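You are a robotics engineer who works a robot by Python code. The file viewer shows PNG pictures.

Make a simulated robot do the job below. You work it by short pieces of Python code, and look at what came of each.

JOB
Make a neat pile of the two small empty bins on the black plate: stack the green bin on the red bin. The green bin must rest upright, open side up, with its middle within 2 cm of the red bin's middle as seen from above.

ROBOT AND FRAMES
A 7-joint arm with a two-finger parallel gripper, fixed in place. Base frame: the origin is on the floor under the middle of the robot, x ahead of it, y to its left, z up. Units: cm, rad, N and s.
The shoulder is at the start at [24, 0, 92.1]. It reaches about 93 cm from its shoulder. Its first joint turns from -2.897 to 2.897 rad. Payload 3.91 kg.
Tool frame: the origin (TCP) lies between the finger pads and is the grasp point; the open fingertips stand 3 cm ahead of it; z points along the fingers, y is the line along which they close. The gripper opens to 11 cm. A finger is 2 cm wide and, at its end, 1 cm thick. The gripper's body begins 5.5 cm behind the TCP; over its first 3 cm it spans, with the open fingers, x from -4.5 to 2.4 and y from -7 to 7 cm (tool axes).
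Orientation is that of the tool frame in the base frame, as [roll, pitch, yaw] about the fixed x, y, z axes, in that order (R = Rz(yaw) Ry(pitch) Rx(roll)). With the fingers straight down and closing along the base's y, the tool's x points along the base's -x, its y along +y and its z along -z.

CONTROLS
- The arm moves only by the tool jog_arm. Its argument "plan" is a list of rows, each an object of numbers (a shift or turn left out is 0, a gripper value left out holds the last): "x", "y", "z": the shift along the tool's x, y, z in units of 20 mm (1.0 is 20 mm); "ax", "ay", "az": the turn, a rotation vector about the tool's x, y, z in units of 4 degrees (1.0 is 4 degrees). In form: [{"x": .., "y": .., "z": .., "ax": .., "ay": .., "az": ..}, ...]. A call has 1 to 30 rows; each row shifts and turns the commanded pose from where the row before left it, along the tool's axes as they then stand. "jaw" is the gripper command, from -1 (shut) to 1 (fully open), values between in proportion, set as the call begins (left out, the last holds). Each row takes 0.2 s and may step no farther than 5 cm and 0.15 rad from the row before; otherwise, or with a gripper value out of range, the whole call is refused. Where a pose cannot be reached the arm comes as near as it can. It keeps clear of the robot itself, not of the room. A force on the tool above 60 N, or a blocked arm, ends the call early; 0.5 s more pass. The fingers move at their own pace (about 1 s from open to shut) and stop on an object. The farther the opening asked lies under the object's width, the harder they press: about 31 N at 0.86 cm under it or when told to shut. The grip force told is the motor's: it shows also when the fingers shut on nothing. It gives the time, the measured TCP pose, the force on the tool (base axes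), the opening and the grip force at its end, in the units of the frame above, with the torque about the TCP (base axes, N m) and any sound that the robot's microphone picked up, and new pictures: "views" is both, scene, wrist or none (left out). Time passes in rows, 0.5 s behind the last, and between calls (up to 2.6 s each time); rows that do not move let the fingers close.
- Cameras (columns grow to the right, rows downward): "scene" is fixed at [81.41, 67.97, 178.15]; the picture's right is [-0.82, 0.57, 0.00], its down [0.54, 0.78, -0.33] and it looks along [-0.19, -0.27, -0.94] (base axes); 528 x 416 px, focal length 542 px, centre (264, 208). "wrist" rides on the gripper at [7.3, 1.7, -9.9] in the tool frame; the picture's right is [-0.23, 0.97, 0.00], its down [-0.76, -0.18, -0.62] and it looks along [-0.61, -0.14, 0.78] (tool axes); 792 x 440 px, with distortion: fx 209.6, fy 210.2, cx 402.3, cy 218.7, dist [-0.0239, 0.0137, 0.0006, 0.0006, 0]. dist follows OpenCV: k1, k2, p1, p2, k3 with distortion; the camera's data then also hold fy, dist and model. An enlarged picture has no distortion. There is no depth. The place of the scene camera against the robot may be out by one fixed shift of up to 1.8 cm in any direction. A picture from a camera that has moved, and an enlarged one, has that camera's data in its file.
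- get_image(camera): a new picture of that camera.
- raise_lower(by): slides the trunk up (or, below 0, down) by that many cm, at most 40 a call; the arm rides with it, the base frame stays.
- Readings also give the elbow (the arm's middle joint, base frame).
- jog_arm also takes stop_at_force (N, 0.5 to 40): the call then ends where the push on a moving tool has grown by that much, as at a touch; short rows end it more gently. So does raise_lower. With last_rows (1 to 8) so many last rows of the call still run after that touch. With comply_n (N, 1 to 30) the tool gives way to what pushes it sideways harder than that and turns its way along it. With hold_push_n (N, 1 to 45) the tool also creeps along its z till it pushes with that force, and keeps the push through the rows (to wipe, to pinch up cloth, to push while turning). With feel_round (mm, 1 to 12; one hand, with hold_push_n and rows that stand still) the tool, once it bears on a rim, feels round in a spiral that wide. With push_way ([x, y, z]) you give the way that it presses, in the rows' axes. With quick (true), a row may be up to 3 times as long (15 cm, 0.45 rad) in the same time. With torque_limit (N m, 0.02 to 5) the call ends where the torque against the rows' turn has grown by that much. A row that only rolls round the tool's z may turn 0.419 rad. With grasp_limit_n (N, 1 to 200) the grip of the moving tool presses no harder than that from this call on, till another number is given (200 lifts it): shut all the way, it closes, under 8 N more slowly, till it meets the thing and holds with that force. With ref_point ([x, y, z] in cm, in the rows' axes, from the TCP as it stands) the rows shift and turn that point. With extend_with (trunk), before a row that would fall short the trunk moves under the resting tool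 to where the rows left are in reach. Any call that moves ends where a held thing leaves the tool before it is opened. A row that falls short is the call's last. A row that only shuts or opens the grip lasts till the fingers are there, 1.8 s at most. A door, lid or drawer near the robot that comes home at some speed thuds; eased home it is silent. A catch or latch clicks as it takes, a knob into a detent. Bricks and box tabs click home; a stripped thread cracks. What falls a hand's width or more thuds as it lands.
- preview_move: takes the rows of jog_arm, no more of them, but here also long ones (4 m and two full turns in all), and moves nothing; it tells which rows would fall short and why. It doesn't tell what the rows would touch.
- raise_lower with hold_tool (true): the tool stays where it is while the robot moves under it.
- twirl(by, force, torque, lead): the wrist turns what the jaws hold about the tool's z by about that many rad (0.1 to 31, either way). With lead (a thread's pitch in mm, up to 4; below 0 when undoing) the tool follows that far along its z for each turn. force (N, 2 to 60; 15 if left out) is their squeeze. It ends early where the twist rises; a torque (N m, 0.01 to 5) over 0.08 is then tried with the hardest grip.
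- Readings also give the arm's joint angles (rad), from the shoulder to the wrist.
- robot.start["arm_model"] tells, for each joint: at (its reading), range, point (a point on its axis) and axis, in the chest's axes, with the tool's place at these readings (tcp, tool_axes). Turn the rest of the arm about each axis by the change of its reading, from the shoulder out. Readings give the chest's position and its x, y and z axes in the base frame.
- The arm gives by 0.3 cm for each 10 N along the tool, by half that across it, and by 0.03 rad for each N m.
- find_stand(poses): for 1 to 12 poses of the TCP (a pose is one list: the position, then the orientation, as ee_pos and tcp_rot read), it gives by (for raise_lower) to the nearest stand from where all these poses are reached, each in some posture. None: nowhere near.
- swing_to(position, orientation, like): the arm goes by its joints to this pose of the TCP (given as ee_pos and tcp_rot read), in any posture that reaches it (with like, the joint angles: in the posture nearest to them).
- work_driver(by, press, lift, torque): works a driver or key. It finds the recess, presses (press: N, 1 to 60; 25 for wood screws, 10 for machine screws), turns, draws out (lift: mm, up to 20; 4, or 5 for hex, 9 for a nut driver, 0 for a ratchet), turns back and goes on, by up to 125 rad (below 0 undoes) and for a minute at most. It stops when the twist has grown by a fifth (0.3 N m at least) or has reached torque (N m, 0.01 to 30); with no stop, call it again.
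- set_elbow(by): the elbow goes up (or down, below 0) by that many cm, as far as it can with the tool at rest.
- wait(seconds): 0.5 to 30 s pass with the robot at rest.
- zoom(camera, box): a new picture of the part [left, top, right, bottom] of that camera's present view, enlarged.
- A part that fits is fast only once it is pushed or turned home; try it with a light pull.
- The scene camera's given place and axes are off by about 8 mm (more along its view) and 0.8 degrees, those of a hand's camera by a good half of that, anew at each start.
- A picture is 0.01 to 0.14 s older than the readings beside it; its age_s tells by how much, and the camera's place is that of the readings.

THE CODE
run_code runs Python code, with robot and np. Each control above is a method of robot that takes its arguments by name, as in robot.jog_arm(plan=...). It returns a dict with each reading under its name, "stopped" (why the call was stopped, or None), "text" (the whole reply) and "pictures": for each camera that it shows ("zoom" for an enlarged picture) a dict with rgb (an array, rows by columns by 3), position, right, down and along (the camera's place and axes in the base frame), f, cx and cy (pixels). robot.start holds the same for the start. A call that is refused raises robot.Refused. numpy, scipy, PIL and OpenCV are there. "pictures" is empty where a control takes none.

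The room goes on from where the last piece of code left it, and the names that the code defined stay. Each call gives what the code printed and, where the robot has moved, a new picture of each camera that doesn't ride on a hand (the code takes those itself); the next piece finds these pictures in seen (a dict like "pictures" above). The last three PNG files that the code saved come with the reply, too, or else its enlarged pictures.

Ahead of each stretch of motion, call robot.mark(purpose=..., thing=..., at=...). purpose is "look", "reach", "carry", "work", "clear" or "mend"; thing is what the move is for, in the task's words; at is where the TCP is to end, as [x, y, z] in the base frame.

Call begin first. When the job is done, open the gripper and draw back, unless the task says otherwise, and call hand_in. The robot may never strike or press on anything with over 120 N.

Request:
begin()

```text
The code runs in /workdir/runs/start0.
time_s: 0.0
ee_pos: [38.19, 35.41, 109.73]
tcp_rot: [-3.141, 0.001, 3.141]
wrist_force: [-0.3, 0.0, -0.3]
torque: [0.03, -0.01, -0.02]
finger_gap: 10.99
finger_force: 0.1
joint angles: [-0.145, 2.135, -0.981, 1.653, 2.253, -2.011, 2.129]
elbow: [52.46, 7.09, 112.97]
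trunk travel left (down, up): [-43.6, 24.7]
chest position: [14.04, -0.14, 91.99]
chest axes: [[1.0, 0.0, 0.0], [0.0, 1.0, 0.0], [0.0, 0.0, 1.0]]
at 0 s; pictures: scene
```

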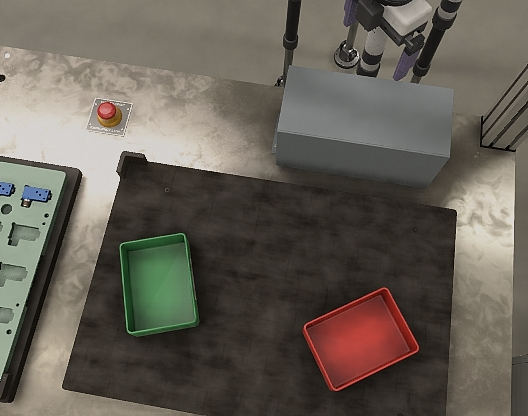

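```python
import json
from PIL import Image
s=robot.start
for k,v in s.items():
    if k!='pictures': print(k,v)
for k,p in s['pictures'].items():
    print(k,{a:b for a,b in p.items() if a!='rgb'})
w=robot.get_image(camera='wrist')
print(w['text'])
pw=w['pictures']['wrist']; print({a:b for a,b in pw.items() if a!='rgb'})
Image.fromarray(pw['rgb']).save('w0.png')
zg=robot.zoom(camera='scene',box=[100,220,220,350])['pictures']['zoom']
zr=robot.zoom(camera='scene',box=[295,275,430,400])['pictures']['zoom']
print({a:b for a,b in zg.items() if a!='rgb'},zg['rgb'].shape)
Image.fromarray(zg['rgb']).save('zg.png');Image.fromarray(zr['rgb']).save('zr.png')
```

```text
stopped None
text time_s: 0.0
ee_pos: [38.19, 35.41, 109.73]
tcp_rot: [-3.141, 0.001, 3.141]
wrist_force: [-0.3, 0.0, -0.3]
torque: [0.03, -0.01, -0.02]
finger_gap: 10.99
finger_force: 0.1
joint angles: [-0.145, 2.135, -0.981, 1.653, 2.253, -2.011, 2.129]
elbow: [52.46, 7.09, 112.97]
trunk travel left (down, up): [-43.6, 24.7]
chest position: [14.04, -0.14, 91.99]
chest axes: [[1.0, 0.0, 0.0], [0.0, 1.0, 0.0], [0.0, 0.0, 1.0]]
time_s 0.0
ee_pos [38.19, 35.41, 109.73]
tcp_rot [-3.141, 0.001, 3.141]
wrist_force [-0.3, 0.0, -0.3]
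torque [0.03, -0.01, -0.02]
finger_gap 10.99
finger_force 0.1
joint angles [-0.145, 2.135, -0.981, 1.653, 2.253, -2.011, 2.129]
elbow [52.46, 7.09, 112.97]
trunk travel left (down, up) [-43.6, 24.7]
chest position [14.04, -0.14, 91.99]
chest axes [[1.0, 0.0, 0.0], [0.0, 1.0, 0.0], [0.0, 0.0, 1.0]]
arm_model {'at': [-0.14451, 2.13419, -0.98122, 1.65213, 2.2527, -2.0101, 2.12948], 'range': [[-2.86234, 2.86234], [-1.15192, 2.16421], [-2.56563, 2.56563], [0.03491, 2.56563], [-2.86234, 2.86234], [-2.00713, 2.00713], [-3.00197, 3.00197]], 'point': [[10.0, 0.0, 10.0], [10.0, 0.0, 0.0], [19.04, 1.31, 5.77], [38.66, 7.13, 20.88], [35.95, 16.63, 27.79], [24.2, 35.41, 38.2], [24.2, 35.41, 31.2]], 'axis': [[0.0, 0.0, -1.0], [0.144, -0.9896, 0.0], [0.8366, 0.1217, 0.5341], [-0.3592, -0.6141, 0.7028], [-0.4801, 0.7673, 0.4251], [0.8478, 0.5304, 0.0], [0.0001, -0.0001, -1.0]], 'slides': [False, False, False, False, False, False, False], 'tcp': [24.2, 35.41, 17.7], 'tool_axes': [[-1.0, -0.0003, -0.0001], [-0.0003, 1.0, -0.0001], [0.0001, -0.0001, -1.0]]}
scene {'position': array([ 81.41,  67.97, 178.15]), 'right': array([-0.8213,  0.5705,  0.    ]), 'down': array([ 0.5385,  0.7752, -0.3302]), 'along': array([-0.1884, -0.2712, -0.9439]), 'f': 541.7, 'cx': 264.0, 'cy': 208.0, 'age_s': 0.115}
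wrist {'position': array([ 31.1 ,  37.05, 119.71]), 'right': array([ 2.260e-01,  9.741e-01, -7.000e-04]), 'down': array([ 0.7612, -0.1761,  0.6241]), 'along': array([ 0.6079, -0.1415, -0.7813]), 'f': 209.6, 'cx': 402.3, 'cy': 218.7, 'fy': 210.2, 'dist': array([-0.0239,  0.0137,  0.0006,  0.0006,  0.    ]), 'model': 'radial', 'age_s': 0.126}
taken
{'position': array([ 31.1 ,  37.05, 119.71]), 'right': array([ 2.260e-01,  9.741e-01, -7.000e-04]), 'down': array([ 0.7612, -0.1761,  0.6241]), 'along': array([ 0.6079, -0.1415, -0.7813]), 'f': 209.6, 'cx': 402.3, 'cy': 218.7, 'fy': 210.2, 'dist': array([-0.0239,  0.0137,  0.0006,  0.0006,  0.    ]), 'model': 'radial', 'age_s': 0.126}
{'position': array([ 81.41,  67.97, 178.15]), 'right': array([-0.8213,  0.5705,  0.    ]), 'down': array([ 0.5385,  0.7752, -0.3302]), 'along': array([-0.1884, -0.2712, -0.9439]), 'f': 1733.4, 'cx': 596.8, 'cy': -38.4, 'age_s': 0.115} (416, 528, 3)
at 0 s; pictures: w0.png, zg.png, zr.png
```

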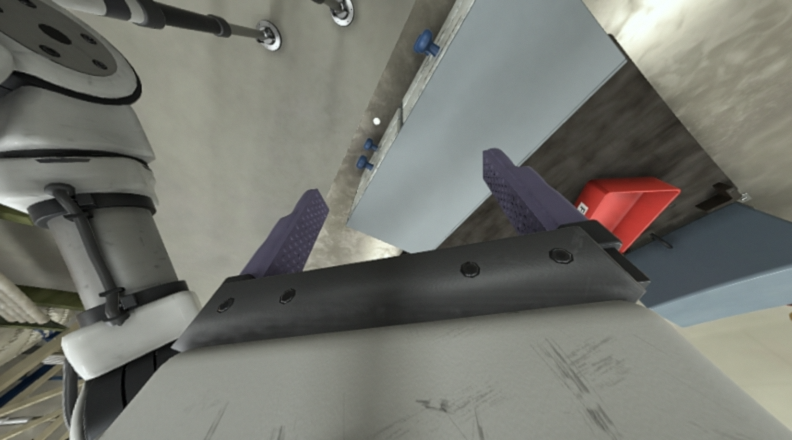

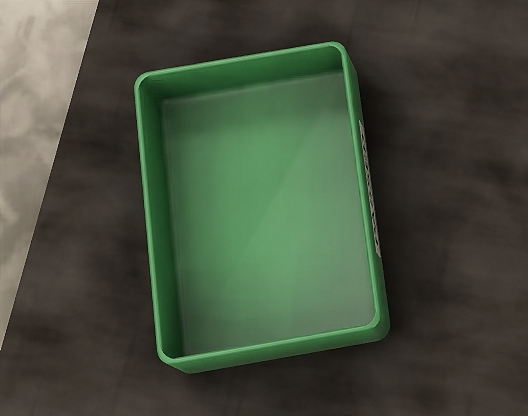

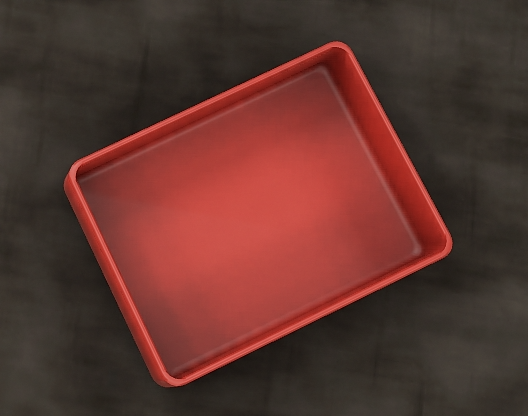

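```python
zw=robot.zoom(camera='wrist',box=[560,155,700,265])['pictures']['zoom']
print({a:b for a,b in zw.items() if a!='rgb'},zw['rgb'].shape)
print({a:b for a,b in zr.items() if a!='rgb'})
Image.fromarray(zw['rgb']).save('zw.png')
zw2=robot.zoom(camera='wrist',box=[330,0,792,330])['pictures']['zoom']
print({a:b for a,b in zw2.items() if a!='rgb'},zw2['rgb'].shape)
Image.fromarray(zw2['rgb']).save('zw2.png')
sc=robot.get_image(camera='scene')['pictures']['scene']
Image.fromarray(sc['rgb']).resize((1056,832),Image.LANCZOS).save('sc.png')
```

```text
{'position': array([ 31.1 ,  37.05, 119.71]), 'right': array([ 2.260e-01,  9.741e-01, -7.000e-04]), 'down': array([ 0.7612, -0.1761,  0.6241]), 'along': array([ 0.6079, -0.1415, -0.7813]), 'f': 834.1, 'cx': -507.5, 'cy': 255.5, 'age_s': 0.126} (441, 792, 3)
{'position': array([ 81.41,  67.97, 178.15]), 'right': array([-0.8213,  0.5705,  0.    ]), 'down': array([ 0.5385,  0.7752, -0.3302]), 'along': array([-0.1884, -0.2712, -0.9439]), 'f': 1802.7, 'cx': -63.8, 'cy': -223.0, 'age_s': 0.115}
{'position': array([ 31.1 ,  37.05, 119.71]), 'right': array([ 2.260e-01,  9.741e-01, -7.000e-04]), 'down': array([ 0.7612, -0.1761,  0.6241]), 'along': array([ 0.6079, -0.1415, -0.7813]), 'f': 277.9, 'cx': 201.2, 'cy': 292.3, 'age_s': 0.126} (441, 792, 3)
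at 0 s; pictures: zw.png, zw2.png, sc.png
```

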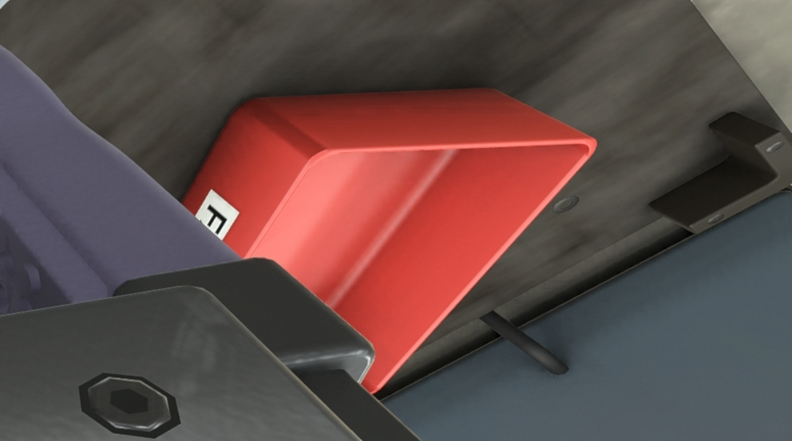

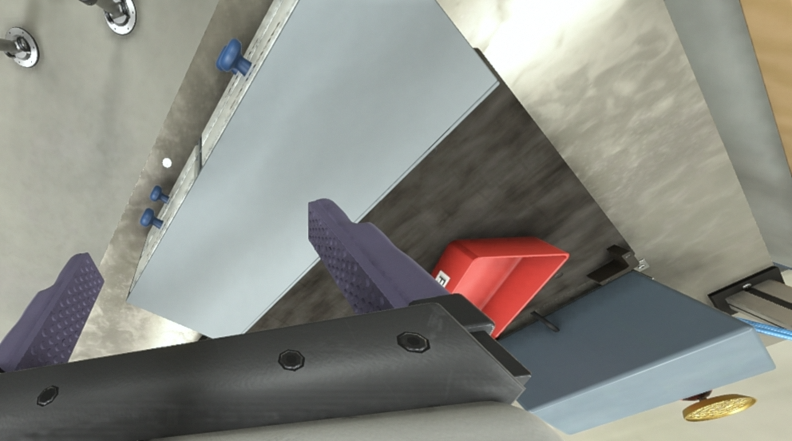

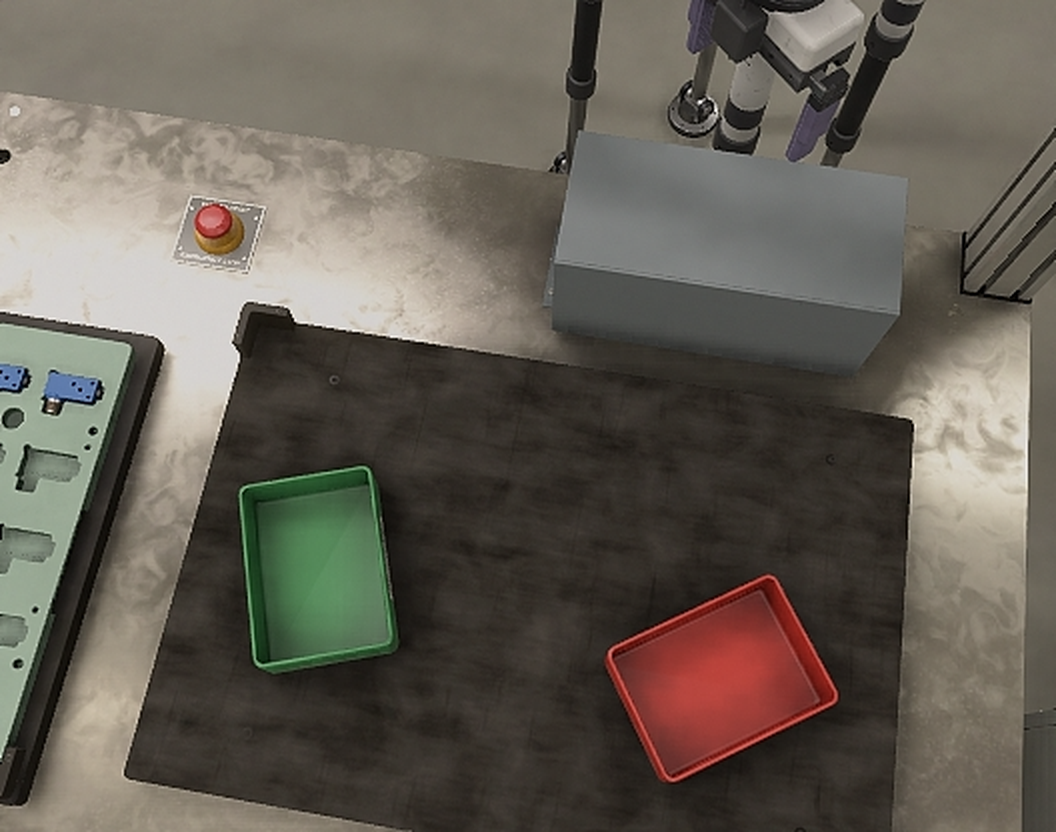

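```python
def ray(p,u,v):
    d=p['along']+p['right']*(u-p['cx'])/p['f']+p['down']*(v-p['cy'])/p.get('fy',p['f'])
    return np.array(p['position'],float),d/np.linalg.norm(d)
def tri(*rs):
    A=np.zeros((3,3));b=np.zeros(3)
    for o,d in rs:
        M=np.eye(3)-np.outer(d,d);A+=M;b+=M@o
    x=np.linalg.solve(A,b)
    return x.round(2),[round(np.linalg.norm(np.cross(x-o,d)),2) for o,d in rs]
def atz(p,u,v,z):
    o,d=ray(p,u,v);return o+d*(z-o[2])/d[2]
def proj(p,X):
    d=np.array(X)-p['position'];z=d@p['along']
    return np.stack([p['cx']+p['f']*(d@p['right'])/z,p['cy']+p.get('fy',p['f'])*(d@p['down'])/z],-1)
print('B',tri(ray(zr,342,43),ray(zw,316,153)))
print('C',tri(ray(zr,451,250),ray(zw,596,142)))
print('D',tri(ray(zr,168,386),ray(zw,375,392)))
print('Bbot',tri(ray(zr,326,62),ray(zw,247,99)))
print('plate corner',tri(ray(sc,456.5,210.5),ray(zw2,476,47)))
print('box',tri(ray(sc,449,156),ray(zw2,498,83)))
print('box',tri(ray(sc,290.5,65.5),ray(zw2,127,299)))
print('screw',tri(ray(sc,400,415),ray(zw,566,204)))
```

```text
B (array([55.71, 65.37, 90.97]), [np.float64(0.15), np.float64(0.15)])
C (array([57.66, 75.95, 90.98]), [np.float64(0.1), np.float64(0.1)])
D (array([72.12, 73.3 , 91.02]), [np.float64(0.06), np.float64(0.06)])
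Bbot (array([55.68, 65.57, 86.63]), [np.float64(0.1), np.float64(0.1)])
plate corner (array([35.05, 61.62, 86.28]), [np.float64(0.07), np.float64(0.07)])
box (array([35.82, 54.75, 98.24]), [np.float64(0.02), np.float64(0.02)])
box (array([46.85, 25.99, 98.27]), [np.float64(0.26), np.float64(0.26)])
screw (array([65.33, 82.3 , 86.7 ]), [np.float64(0.07), np.float64(0.07)])
at 0 s; pictures: none, as the robot has not moved
```

```python
for n,p,pts in [('g',zg,[(134,73),(343,39),(382,329),(160,366)]),('r',zr,[(65,167),(344,37),(457,253),(167,391)])]:
    P=np.array([atz(p,*q,91) for q in pts]);print(n,P.round(2),P.mean(0))
    for i in range(4):
        d=P[(i+1)%4]-P[i];print(np.linalg.norm(d).round(2),np.degrees(np.arctan2(d[1],d[0])).round(1))
for i,b in enumerate([[110,225,175,285],[150,285,215,345],[365,280,430,360]]):
    z=robot.zoom(camera='scene',box=b)['pictures']['zoom'];Image.fromarray(z['rgb']).resize((1056,832),Image.LANCZOS).save(f'c{i}.png')
    globals()[f'c{i}']=z
```

```text
g [[87.32 34.23 91.  ]
 [77.4  38.87 91.  ]
 [83.77 52.71 91.  ]
 [93.72 47.99 91.  ]] [85.55434512 43.44613269 91.        ]
10.96 154.9
15.23 65.3
11.01 -25.4
15.17 -114.9
r [[70.2  62.59 91.  ]
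 [55.35 65.3  91.  ]
 [57.45 76.28 91.  ]
 [72.32 73.4  91.  ]] [63.8304386  69.39322593 91.        ]
15.1 169.6
11.18 79.2
15.15 -10.9
11.03 -101.1
at 0 s; pictures: c0.png, c1.png, c2.png
```

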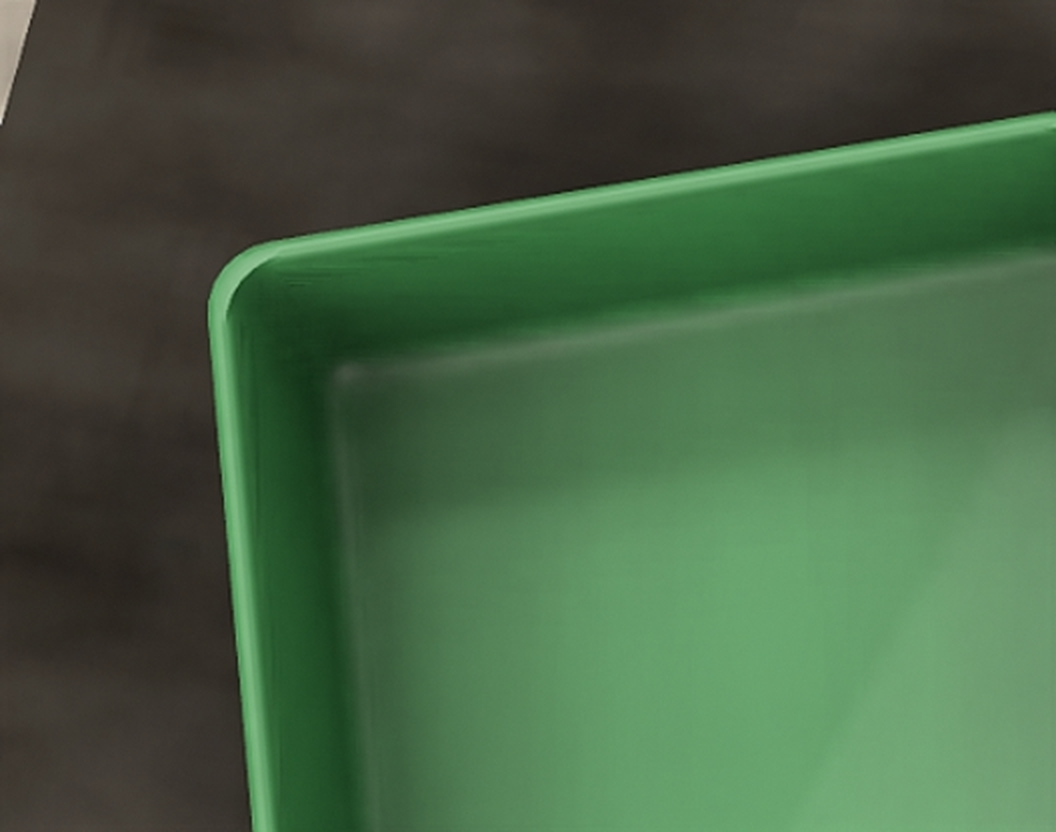

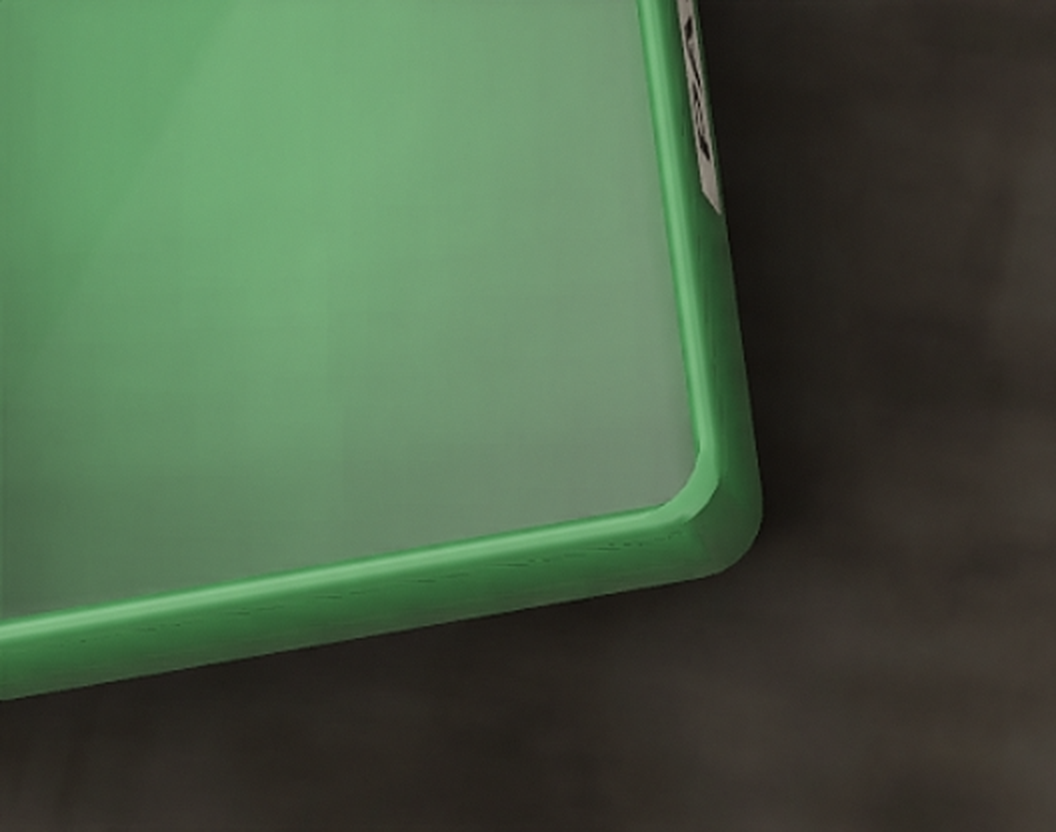

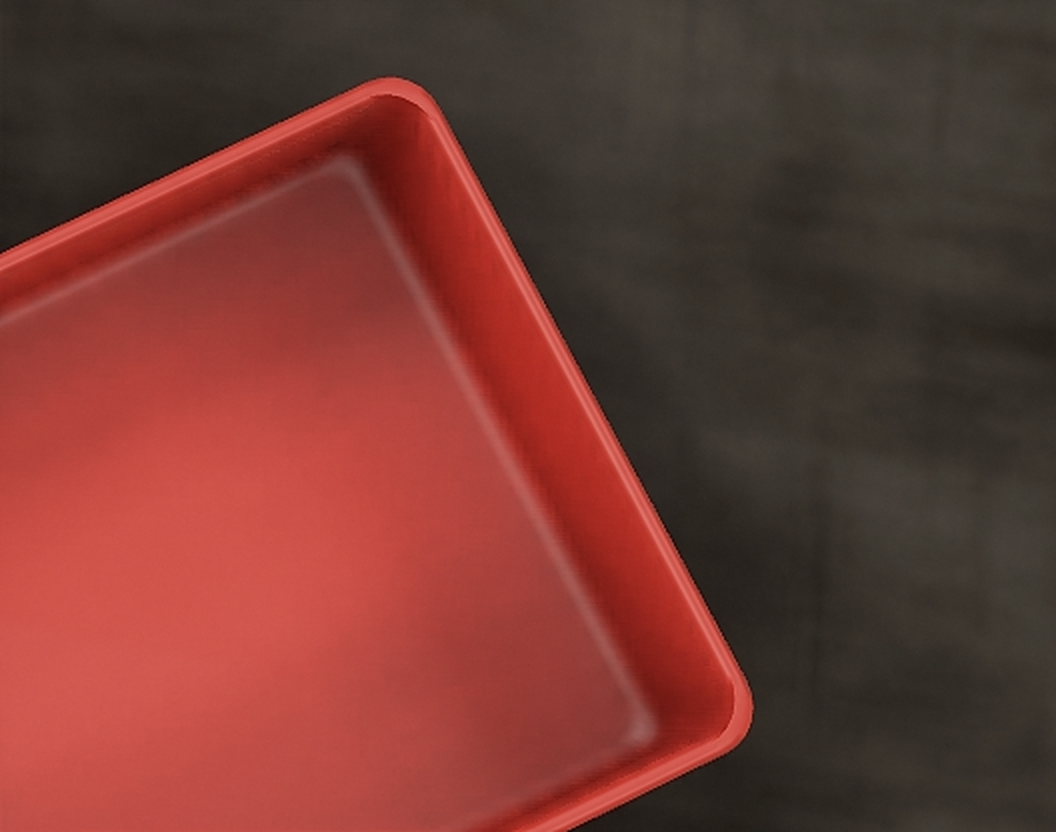

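```python
from PIL import ImageDraw
from scipy.spatial.transform import Rotation as Rot
zf=robot.zoom(camera='scene',box=[325,0,445,95])['pictures']['zoom']
im=Image.fromarray(zf['rgb']).resize((1056,832),Image.LANCZOS);d=ImageDraw.Draw(im)
for sy in(-1,1):
    for yy in (5.5,6.5):
        for xx in(-1,1):
            u,v=proj(zf,[38.19+xx,35.41+sy*yy,106.73])*2;d.ellipse([u-3,v-3,u+3,v+3],fill='yellow')
im.save('zf.png')
def Rtool(az,t,camlow=True):
    a=np.radians(az);t=np.radians(t);dv=np.array([np.cos(a),np.sin(a),0]);up=np.array([0,0,1.])
    z=dv*np.sin(t)-up*np.cos(t);x=dv*np.cos(t)+up*np.sin(t)
    if camlow:x=-x
    return np.stack([x,np.cross(z,x),z],1)
def pose(p,R):return [float(v) for v in list(p)+list(Rot.from_matrix(R).as_euler('xyz'))]
for t in (0,20,30,35,40,45,50):
    r=robot.find_stand(poses=[pose([90.4,41.2,90.7],Rtool(65,t)),pose([62.8,64.1,95.7],Rtool(-11,t))])
    r1=robot.find_stand(poses=[pose([90.4,41.2,90.7],Rtool(65,t))]);r2=robot.find_stand(poses=[pose([62.8,64.1,95.7],Rtool(-11,t))])
    print('far wall',t,r['text'],'|',r1['text'],'|',r2['text'])
for t in (0,10,15,20,25,30):
    r1=robot.find_stand(poses=[pose([82.44,36.8,90.7],Rtool(155,t))]);r2=robot.find_stand(poses=[pose([56.6,70.8,95.7],Rtool(79,t))])
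    print('short',t,r1['text'],'|',r2['text'])
for q in [(290.5,65.5),(453.5,90),(449,156),(278,131)]:print(atz(sc,*q,98.25).round(1))
print(atz(sc,125,155,88.5))
```

```text
far wall 0 by: None | by: None | by: None
far wall 20 by: None | by: None | by: None
far wall 30 by: None | by: None | by: None
far wall 35 by: None | by: None | by: None
far wall 40 by: None | by: 10.0 | by: None
far wall 45 by: None | by: 10.0 | by: None
far wall 50 by: None | by: 10.0 | by: None
short 0 by: None | by: None
short 10 by: None | by: None
short 15 by: None | by: None
short 20 by: None | by: None
short 25 by: None | by: None
short 30 by: None | by: 20.0
[46.9 26.3 98.2]
[27.1 45.9 98.2]
[35.8 54.8 98.2]
[55.9 35.3 98.3]
[78.42606998 19.44340436 88.5       ]
at 0 s; pictures: scene, zf.png
```

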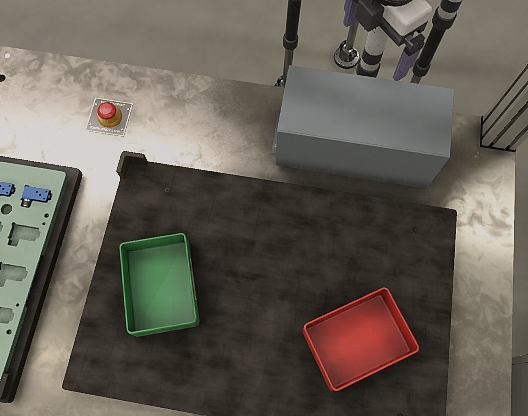

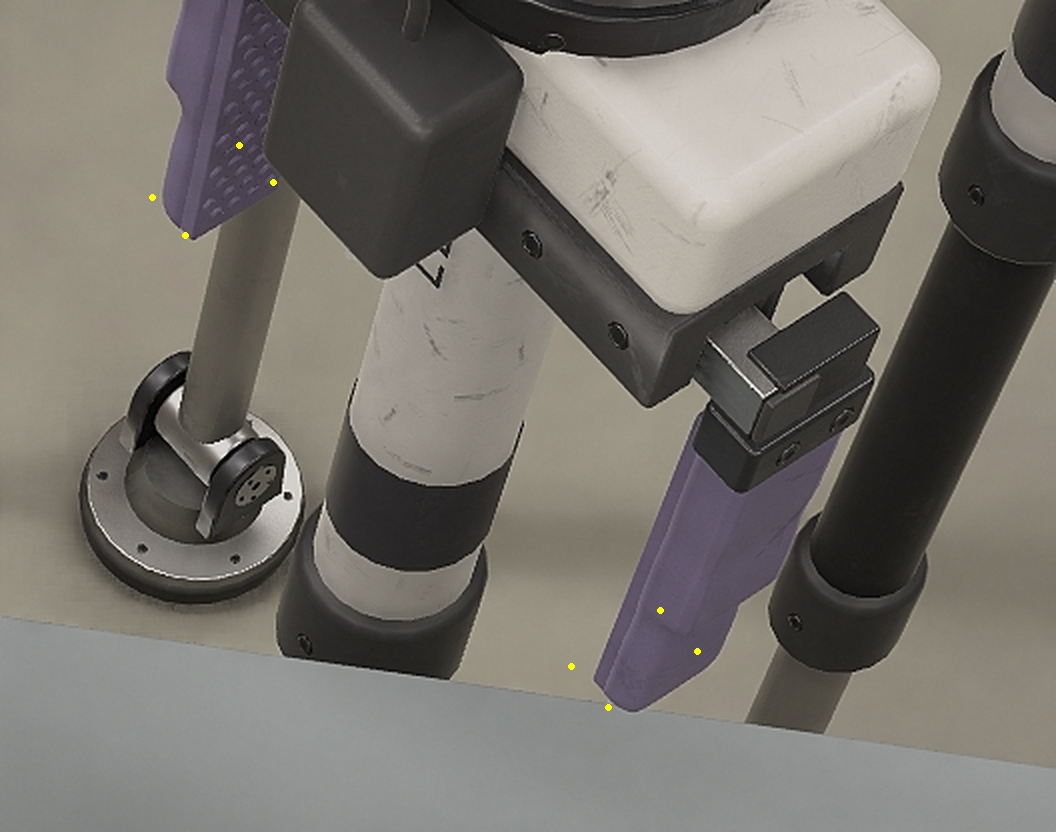

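```python
def RR(r):return Rot.from_euler('xyz',r['tcp_rot']).as_matrix()
def row(p0,R0,p1,R1):
    d=R0.T@(np.array(p1)-p0)/2;a=np.degrees(Rot.from_matrix(R0.T@R1).as_rotvec())/4
    return dict(zip(['x','y','z','ax','ay','az'],map(float,list(d)+list(a))))
p0=np.array(s['ee_pos']);R0=RR(s)
S=np.array([24.04,-0.14,91.99])
for D in (66,68,69,70,71,71.5,72,72.5,74):
    h=np.sqrt(D*D-(p0[2]+20.5-S[2])**2)
    Rn=Rtool(45,35)
    W=np.array([S[0]+h*.7071,S[1]+h*.7071,p0[2]+20.5]);p=W+20.5*Rn[:,2]
    print(D,robot.preview_move(plan=[row(p0,R0,p,Rn)])['text'])
```

```text
66 every row is in reach
68 every row is in reach
69 every row is in reach
70 every row is in reach
71 every row is in reach
71.5 every row is in reach
72 every row is in reach
72.5 every row is in reach
74 would fall short: row 1 (row 1: the arm is stretched; short by 2.8 cm and 0.07 rad; the last pose is in reach with the trunk moved by 5.0 cm; with extend_with the robot looks for a place from which the rows are in reach)
at 0 s; pictures: scene
```

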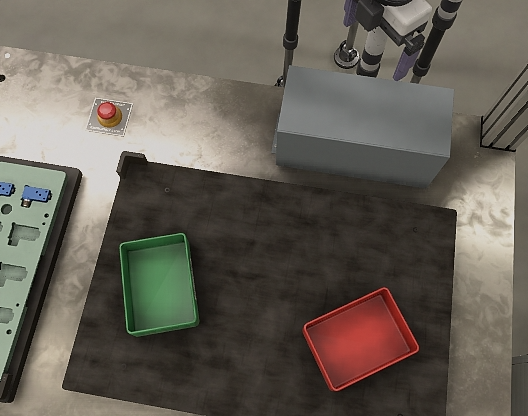

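```python
for D in (66,67,68,68.5,69,69.5,70,70.5,71,71.5,72,72.5,74):
    Rn=Rtool(45,35)
    W=np.array([S[0]+D*.7071,S[1]+D*.7071,S[2]]);p=W+20.5*Rn[:,2]
    pm=p-np.array([7,7,0])
    print(D,robot.preview_move(plan=[row(p0,R0,pm,Rn),row(pm,Rn,p,Rn)])['text'], robot.find_stand(poses=[pose(p,Rn)])['text'])
```

```text
66 every row is in reach by: 0.0
67 every row is in reach by: 0.0
68 every row is in reach by: 0.0
68.5 every row is in reach by: 0.0
69 every row is in reach by: None
69.5 every row is in reach by: None
70 every row is in reach by: None
70.5 every row is in reach by: None
71 every row is in reach by: None
71.5 every row is in reach by: None
72 every row is in reach by: None
72.5 every row is in reach by: None
74 would fall short: row 2 (row 2: the arm is stretched; short by 1.7 cm and 0.0 rad; no clear posture reaches the last pose from here; with extend_with the robot looks for a place from which the rows are in reach) by: None
at 0 s; pictures: scene
```

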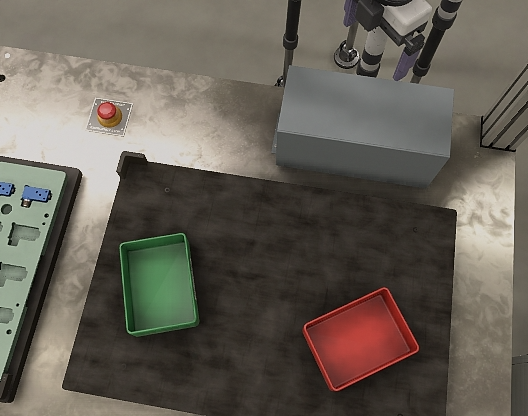

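```python
from scipy.spatial.transform import Slerp
def ease(n):
    t=np.arange(1,n+1)/n;return 0.5*(t*t*(3-2*t))+0.5*(0.5-0.5*np.cos(np.pi*t))
def path(p0,R0,p1,R1,n,ctrl=(),ts=None):
    pts=[np.array(p0,float)]+[np.array(c,float) for c in ctrl]+[np.array(p1,float)]
    sl=Slerp([0,1],Rot.from_matrix([R0,R1]));out=[]
    for t in (ease(n) if ts is None else ts):
        q=pts
        while len(q)>1:q=[a*(1-t)+b*t for a,b in zip(q,q[1:])]
        out.append((q[0],sl(min(t,1)).as_matrix()))
    return out
def rows(p0,R0,ps):
    o=[];p=np.array(p0,float);R=R0
    for q,Q in ps:o.append(row(p,R,q,Q));p,R=q,Q
    return o
def mx(rs):return max(2*np.linalg.norm([r['x'],r['y'],r['z']]) for r in rs),max(np.radians(4)*np.linalg.norm([r['ax'],r['ay'],r['az']]) for r in rs)
Rg=Rtool(65,45)
pre=np.array([90.4,41.2,90.5])-1.5*np.array([.4226,.9063,0])-10*Rg[:,2]
print(pre)
robot.mark(purpose='reach',thing='green bin',at=[float(v) for v in pre])
r=robot.raise_lower(by=19,hold_tool=True);print(r['text'])
p0=np.array(r['ee_pos']);R0=RR(r)
rs=rows(p0,R0,path(p0,R0,pre,Rg,20,ctrl=[(72,30,111)]));print(mx(rs),robot.preview_move(plan=rs)['text'])
```

```text
[86.77773761 33.43198618 97.57106781]
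time_s: 3.3
ee_pos: [38.3, 35.42, 109.55]
tcp_rot: [-3.141, 0.001, 3.141]
wrist_force: [0.2, 0.1, 0.4]
torque: [-0.01, -0.02, -0.01]
finger_gap: 10.99
finger_force: 0.0
joint angles: [-0.068, 1.888, -1.206, 2.073, 2.03, -1.717, 2.234]
elbow: [57.72, 5.66, 123.3]
trunk travel left (down, up): [-62.6, 5.7]
chest position: [14.04, 0.04, 110.92]
chest axes: [[1.0, 0.0, -0.0001], [0.0, 1.0, 0.0], [0.0001, 0.0, 1.0]]
(np.float64(4.010034939321266), np.float64(0.10363459806039636)) every row is in reach
at 3 s; pictures: scene
```

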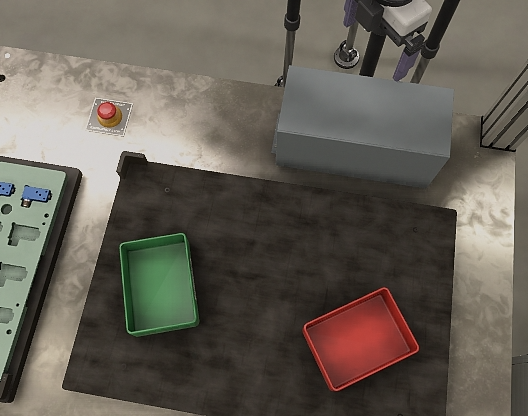

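```python
r=robot.jog_arm(plan=rs,jaw=-0.25,views='both');print(r['text'])
r_pre=r
w1=r['pictures']['wrist'];Image.fromarray(w1['rgb']).resize((1584,880),Image.LANCZOS).save('w1.png')
print({a:b for a,b in w1.items() if a!='rgb'})
```

```text
time_s: 7.5
ee_pos: [86.72, 33.43, 97.75]
tcp_rot: [3.14, 0.786, -2.005]
wrist_force: [-0.3, 0.0, -0.6]
torque: [0.02, -0.01, 0.04]
finger_gap: 4.15
finger_force: 0.1
joint angles: [0.307, 1.36, -1.271, 1.377, 1.405, -1.037, -0.148]
elbow: [58.74, -7.63, 104.46]
joints allow a turn about the tool's z of: [3.142, -2.793]
trunk travel left (down, up): [-62.6, 5.7]
chest position: [14.05, 0.04, 111.05]
chest axes: [[1.0, 0.0, 0.0001], [0.0, 1.0, 0.0], [-0.0001, 0.0, 1.0]]
{'position': array([79.93, 23.18, 99.65]), 'right': array([-0.8149,  0.5568,  0.1606]), 'down': array([0.202 , 0.0132, 0.9793]), 'along': array([ 0.5432,  0.8305, -0.1233]), 'f': 209.6, 'cx': 402.3, 'cy': 218.7, 'fy': 210.2, 'dist': array([-0.0239,  0.0137,  0.0006,  0.0006,  0.    ]), 'model': 'radial', 'age_s': 0.117}
at 8 s; pictures: scene, w1.png
```

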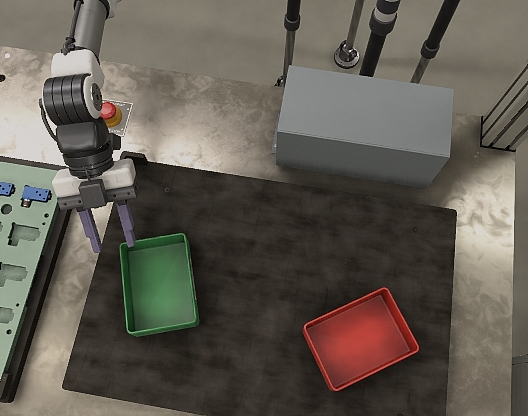

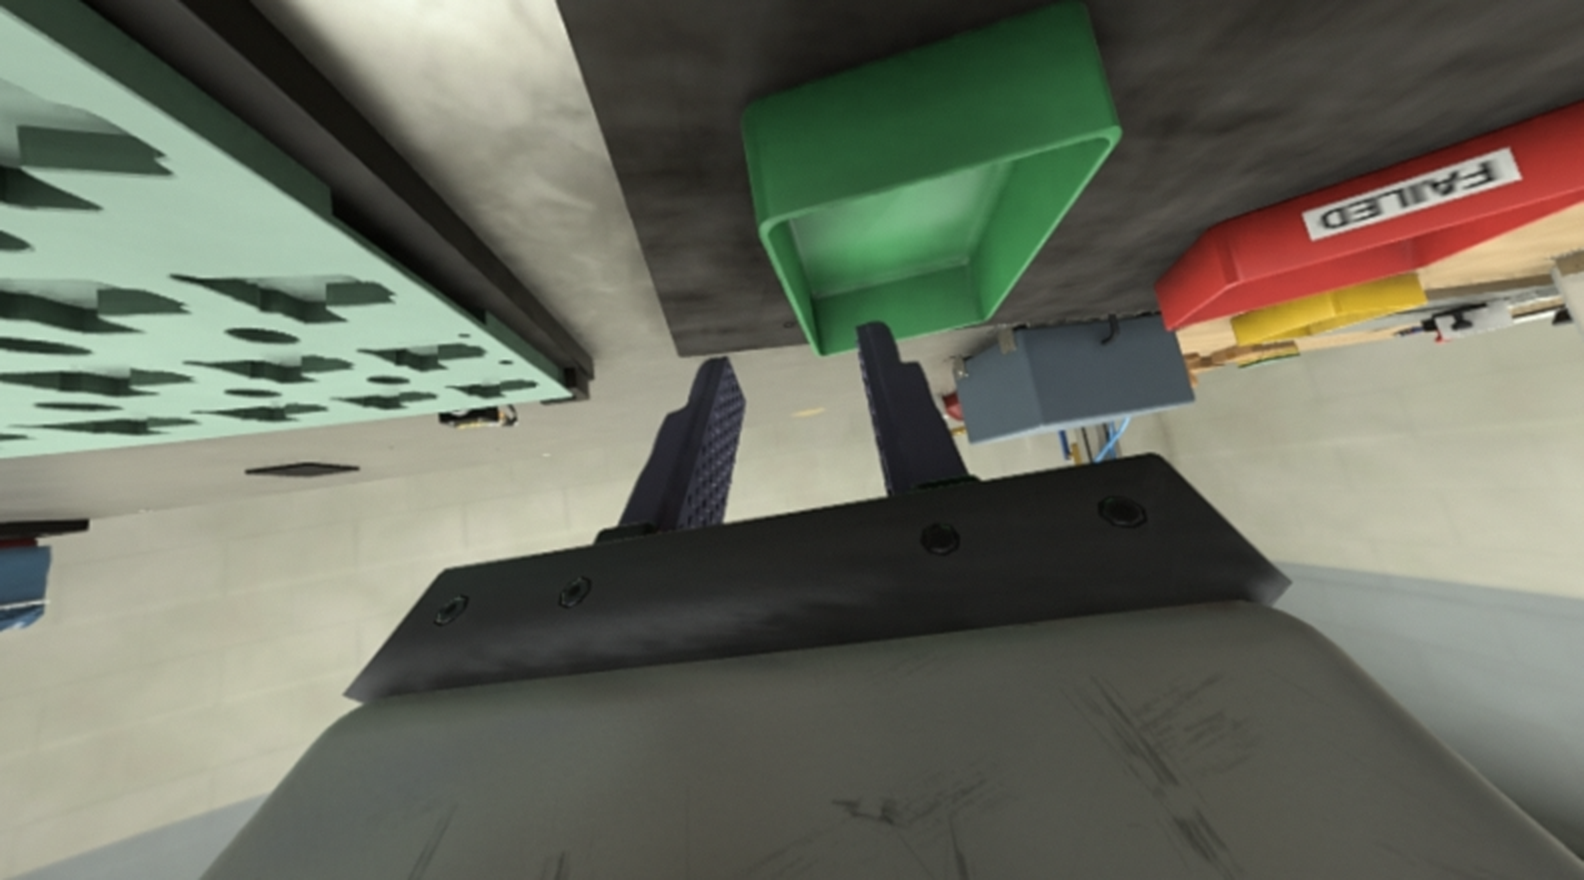

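```python
def Z(cam,box,name=None,k=2):
    z=robot.zoom(camera=cam,box=box)['pictures']['zoom']
    if name:Image.fromarray(z['rgb']).resize((z['rgb'].shape[1]*k,z['rgb'].shape[0]*k),Image.LANCZOS).save(name)
    return z
wg1=Z('wrist',[300,0,600,230],'a.png')
wr1=Z('wrist',[570,50,792,180],'b.png')
sf1=Z('scene',[60,190,160,270],'c.png')
for z in(wg1,wr1,sf1):print(z['f'],z['cx'],z['cy'])
```

```text
398.6 304.6 419.1
694.9 -493.0 562.4
2816.8 1064.8 93.6
at 8 s; pictures: a.png, b.png, c.png
```

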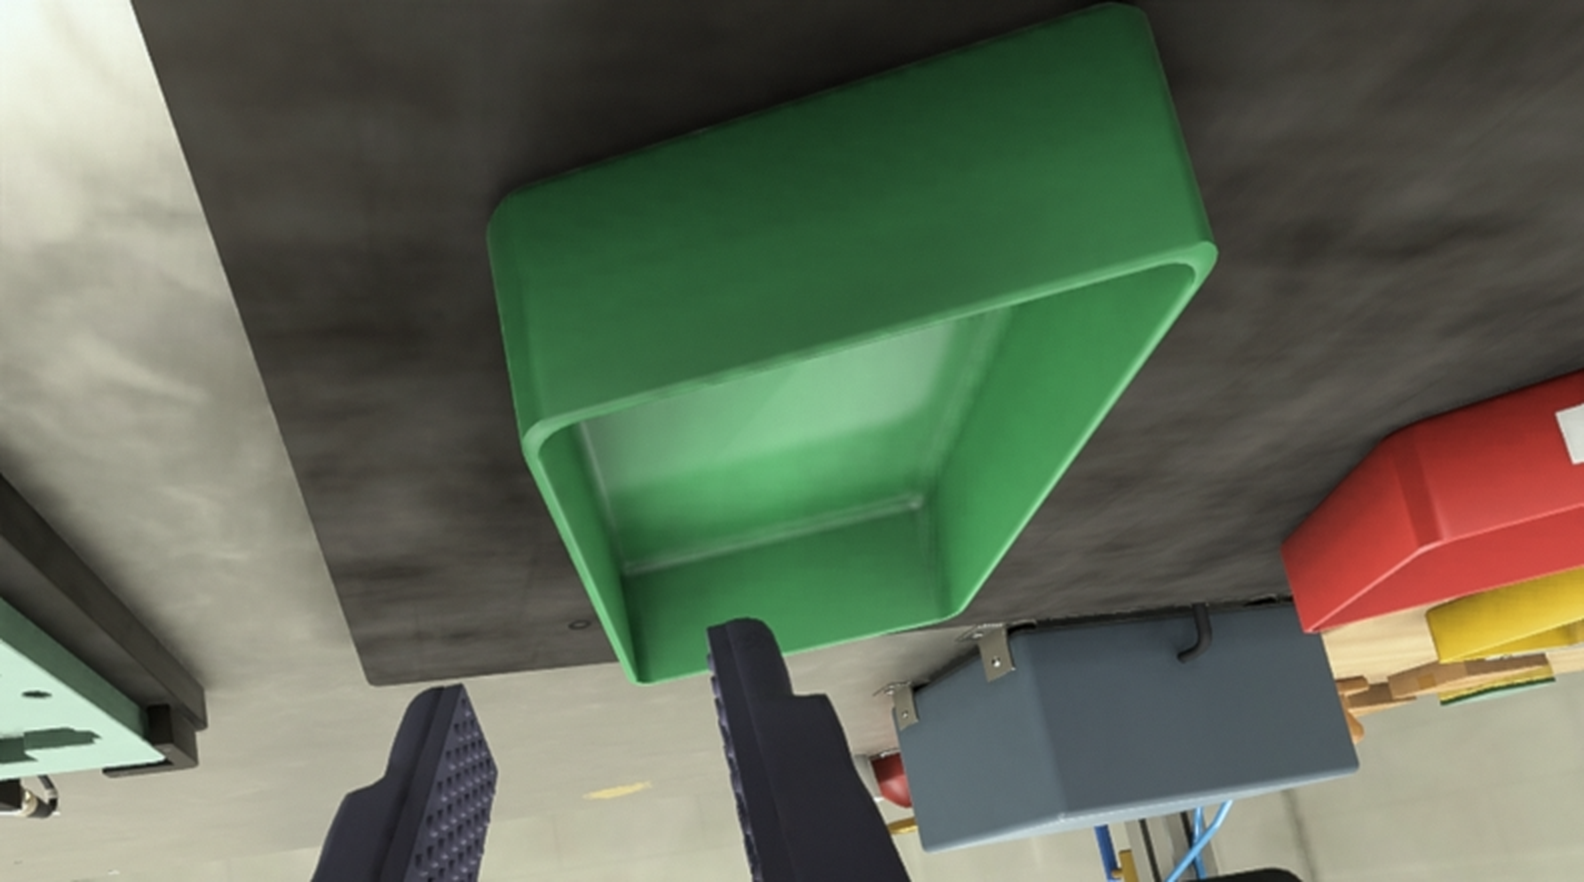

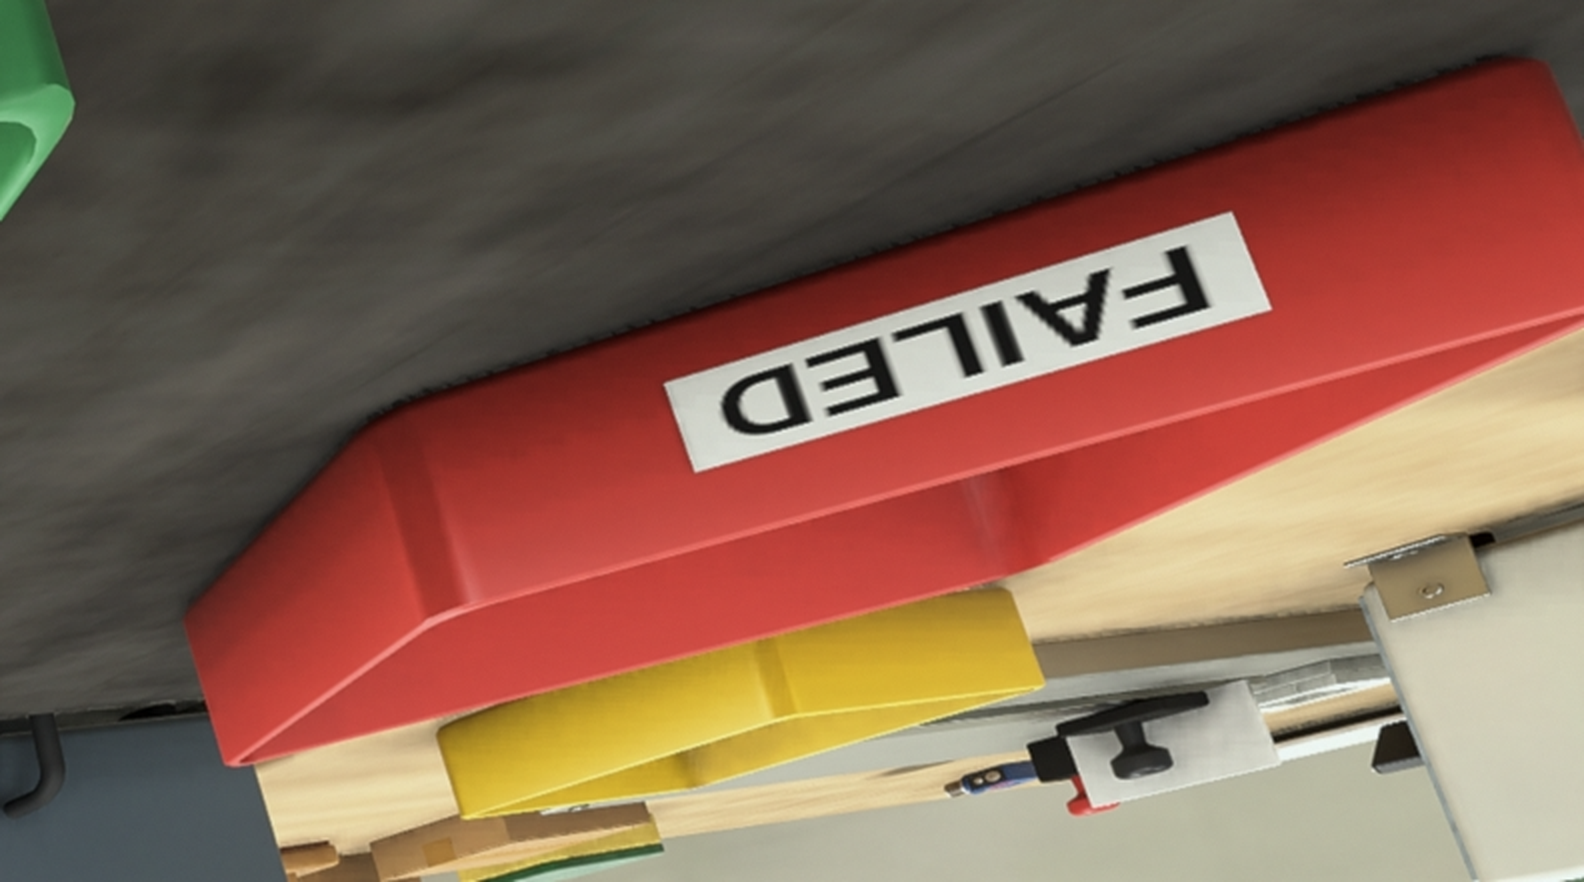

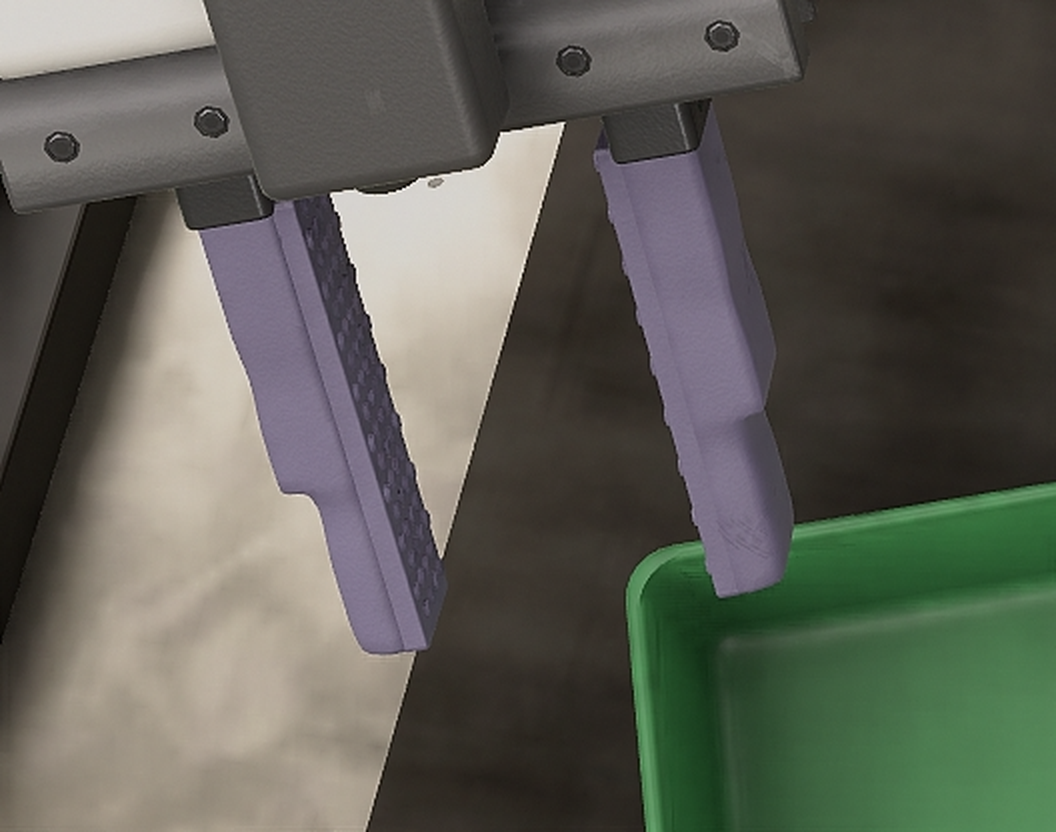

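```python
import cv2
from scipy.optimize import least_squares
from scipy.spatial import ConvexHull
from scipy import ndimage as ni
def outline(p,col,n=80):
    a=cv2.GaussianBlur(p['rgb'].astype(np.float32),(0,0),0.8)
    if col=='g':m=(a[...,1]-np.maximum(a[...,0],a[...,2])>14)&(a[...,1]>1.22*a[...,0])
    else:m=(a[...,0]-a[...,1]>35)&(a[...,0]>1.5*a[...,1])
    m=ni.binary_opening(m,iterations=1)
    cs,_=cv2.findContours(m.astype(np.uint8),cv2.RETR_EXTERNAL,cv2.CHAIN_APPROX_NONE)
    c=max(cs,key=cv2.contourArea);h=cv2.convexHull(c);c=c[:,0].astype(float)
    H,W=m.shape
    k=np.array([cv2.pointPolygonTest(h,(x,y),True)<2 and 2<x<W-3 and 2<y<H-3 for x,y in c])
    c=c[k];return c[np.linspace(0,len(c)-1,n).astype(int)]+0.5
def ring(L,W,rc):
    o=[]
    for i,(sx,sy) in enumerate([(1,1),(-1,1),(-1,-1),(1,-1)]):
        for a in np.linspace(0,np.pi/2,5)+i*np.pi/2:o.append([sx*(L/2-rc)+rc*np.cos(a),sy*(W/2-rc)+rc*np.sin(a),0])
    return np.array(o)
def binpts(c,R,L,W,H,rc,ins):
    return np.vstack([ring(L-2*ins,W-2*ins,rc),ring(L,W,rc)+[0,0,H]])@R.T+c
def hd(uv,pts):
    e=ConvexHull(uv).equations;return (pts@e[:,:2].T+e[:,2]).max(1)
def corr(p,c):
    A=np.stack([p['right'],p['down'],p['along']],1);B=A@Rot.from_rotvec(c[3:]).as_matrix()
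    q=dict(p);q['position']=p['position']+A@c[:3];q['right'],q['down'],q['along']=B.T;return q
Rz=lambda a:Rot.from_euler('z',a).as_matrix()
sil=[(p,k,c,outline(p,c)) for p,k,c in[(zg,'s','g'),(zr,'s','r'),(zw,'w','r'),(wg1,'w','g'),(wr1,'w','r')]]
tips=[(sf1,'s',r_pre,[(-1,-1,214,324.5),(1,-1,223.5,287.5),(-1,1,359,299)]),(wg1,'w',r_pre,[(1,-1,231,342.5),(-1,-1,248.5,385),(1,1,354,314)]),
 (zf,'s',s,[(-1,-1,97.5,120),(-1,1,297.5,341)]),(zw2,'w',s,[(1,-1,88,253),(-1,-1,103,281),(1,1,308,203),(-1,1,309,238)])]
x0=np.r_[np.zeros(12),85.55,43.45,np.radians(65),63.83,69.39,np.radians(-11),86.3,15,11,4.8,.7,0,1,3,.13]
sg=np.r_[1,1,1.3,[.012]*3,[.4]*3,[.007]*3,5,5,1,5,5,1,5,2,2,2,.2,.1,.15,.1,.1]
def res(x):
    cc={'s':x[:6],'w':x[6:12]};o=[(x-x0)/sg]
    for p,k,c,pts in sil:
        b=x[12:15] if c=='g' else x[15:18]
        o.append((hd(proj(corr(p,cc[k]),binpts([b[0],b[1],x[18]],Rz(b[2]),*x[19:24])),pts))/2.5)
    for p,k,rd,l in tips:
        for sx,sy,u,v in l:
            X=np.array(rd['ee_pos'])+RR(rd)@[sx*x[24],sy*(rd['finger_gap']/2+x[26]),x[25]]
            o.append((proj(corr(p,cc[k]),X)-[u,v])/2.)
    return np.concatenate(o)
so=least_squares(res,x0,loss='soft_l1',x_scale=sg);X=so.x
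sd=np.sqrt(np.diag(np.linalg.inv(so.jac.T@so.jac)))
np.set_printoptions(suppress=True,precision=3,linewidth=150)
print(X[:6],X[6:12]);print(X[12:18],np.degrees(X[[14,17]]),X[18:]);print(sd[12:])
f=so.fun[27:]
for i in range(5):print(np.median(np.abs(f[80*i:80*i+80]))*2.5,np.abs(f[80*i:80*i+80]).max()*2.5)
print(f[400:]*2)
```

```text
[-0.324  0.824  1.137  0.016 -0.001  0.009] [ 0.225  0.061  0.531  0.001 -0.007  0.01 ]
[85.321 42.59   1.127 64.133 68.342 -0.189] [ 64.572 -10.842] [87.098 14.935 11.009  4.181  0.706  0.055  1.031  3.04   0.09 ]
[0.044 0.081 0.003 0.042 0.065 0.003 0.102 0.047 0.037 0.026 0.054 0.024 0.043 0.106 0.029]
0.28353369004073414 1.4831979877897652
0.27725214829828815 1.0407474164672976
0.33672199452746554 11.003138965806158
0.35623117200982796 1.5058912450759863
0.452639438035888 1.5862965258046984
[-1.228 -0.098 -0.537  4.003 -0.2   -0.345 -0.935  0.478  0.65   5.19  -1.988  1.026  1.047  0.816  1.725 -2.75   1.114 -3.68   3.771 -0.389  3.229
 -4.635  2.162 -0.113]
at 8 s; pictures: none, as the robot has not moved
```

```python
Cg=np.array([X[12],X[13],X[18]]);Cr=np.array([X[15],X[16],X[18]])
Rg=Rtool(np.degrees(X[14]),45)
gp=Cg+Rz(X[14])@[-1.0,-5.34,3.8];print(gp)
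robot.mark(purpose='reach',thing='green bin',at=[float(v) for v in gp])
p0=np.array(r['ee_pos']);R0=RR(r)
r=robot.jog_arm(plan=rows(p0,R0,path(p0,R0,gp,Rg,9)),views='wrist');print(r['text']);r_g=r
wg2=Z('wrist',[250,0,700,260],'a.png')
sf2=Z('scene',[80,215,220,345],'c.png')
```

```text
[89.714 39.394 90.898]
time_s: 9.6
ee_pos: [89.7, 39.45, 90.83]
tcp_rot: [-3.141, 0.786, -2.016]
wrist_force: [-1.0, -0.2, -0.3]
torque: [0.02, -0.03, 0.02]
finger_gap: 4.15
finger_force: 0.0
joint angles: [0.105, 1.306, -1.292, 1.086, 1.386, -0.918, -0.255]
elbow: [59.25, -0.19, 102.32]
joints allow a turn about the tool's z of: [3.316, -2.618]
trunk travel left (down, up): [-62.6, 5.7]
chest position: [14.07, -0.02, 111.13]
chest axes: [[1.0, 0.0, 0.0], [0.0, 1.0, 0.0], [0.0, 0.0, 1.0]]
at 10 s; pictures: scene, a.png, c.png
```

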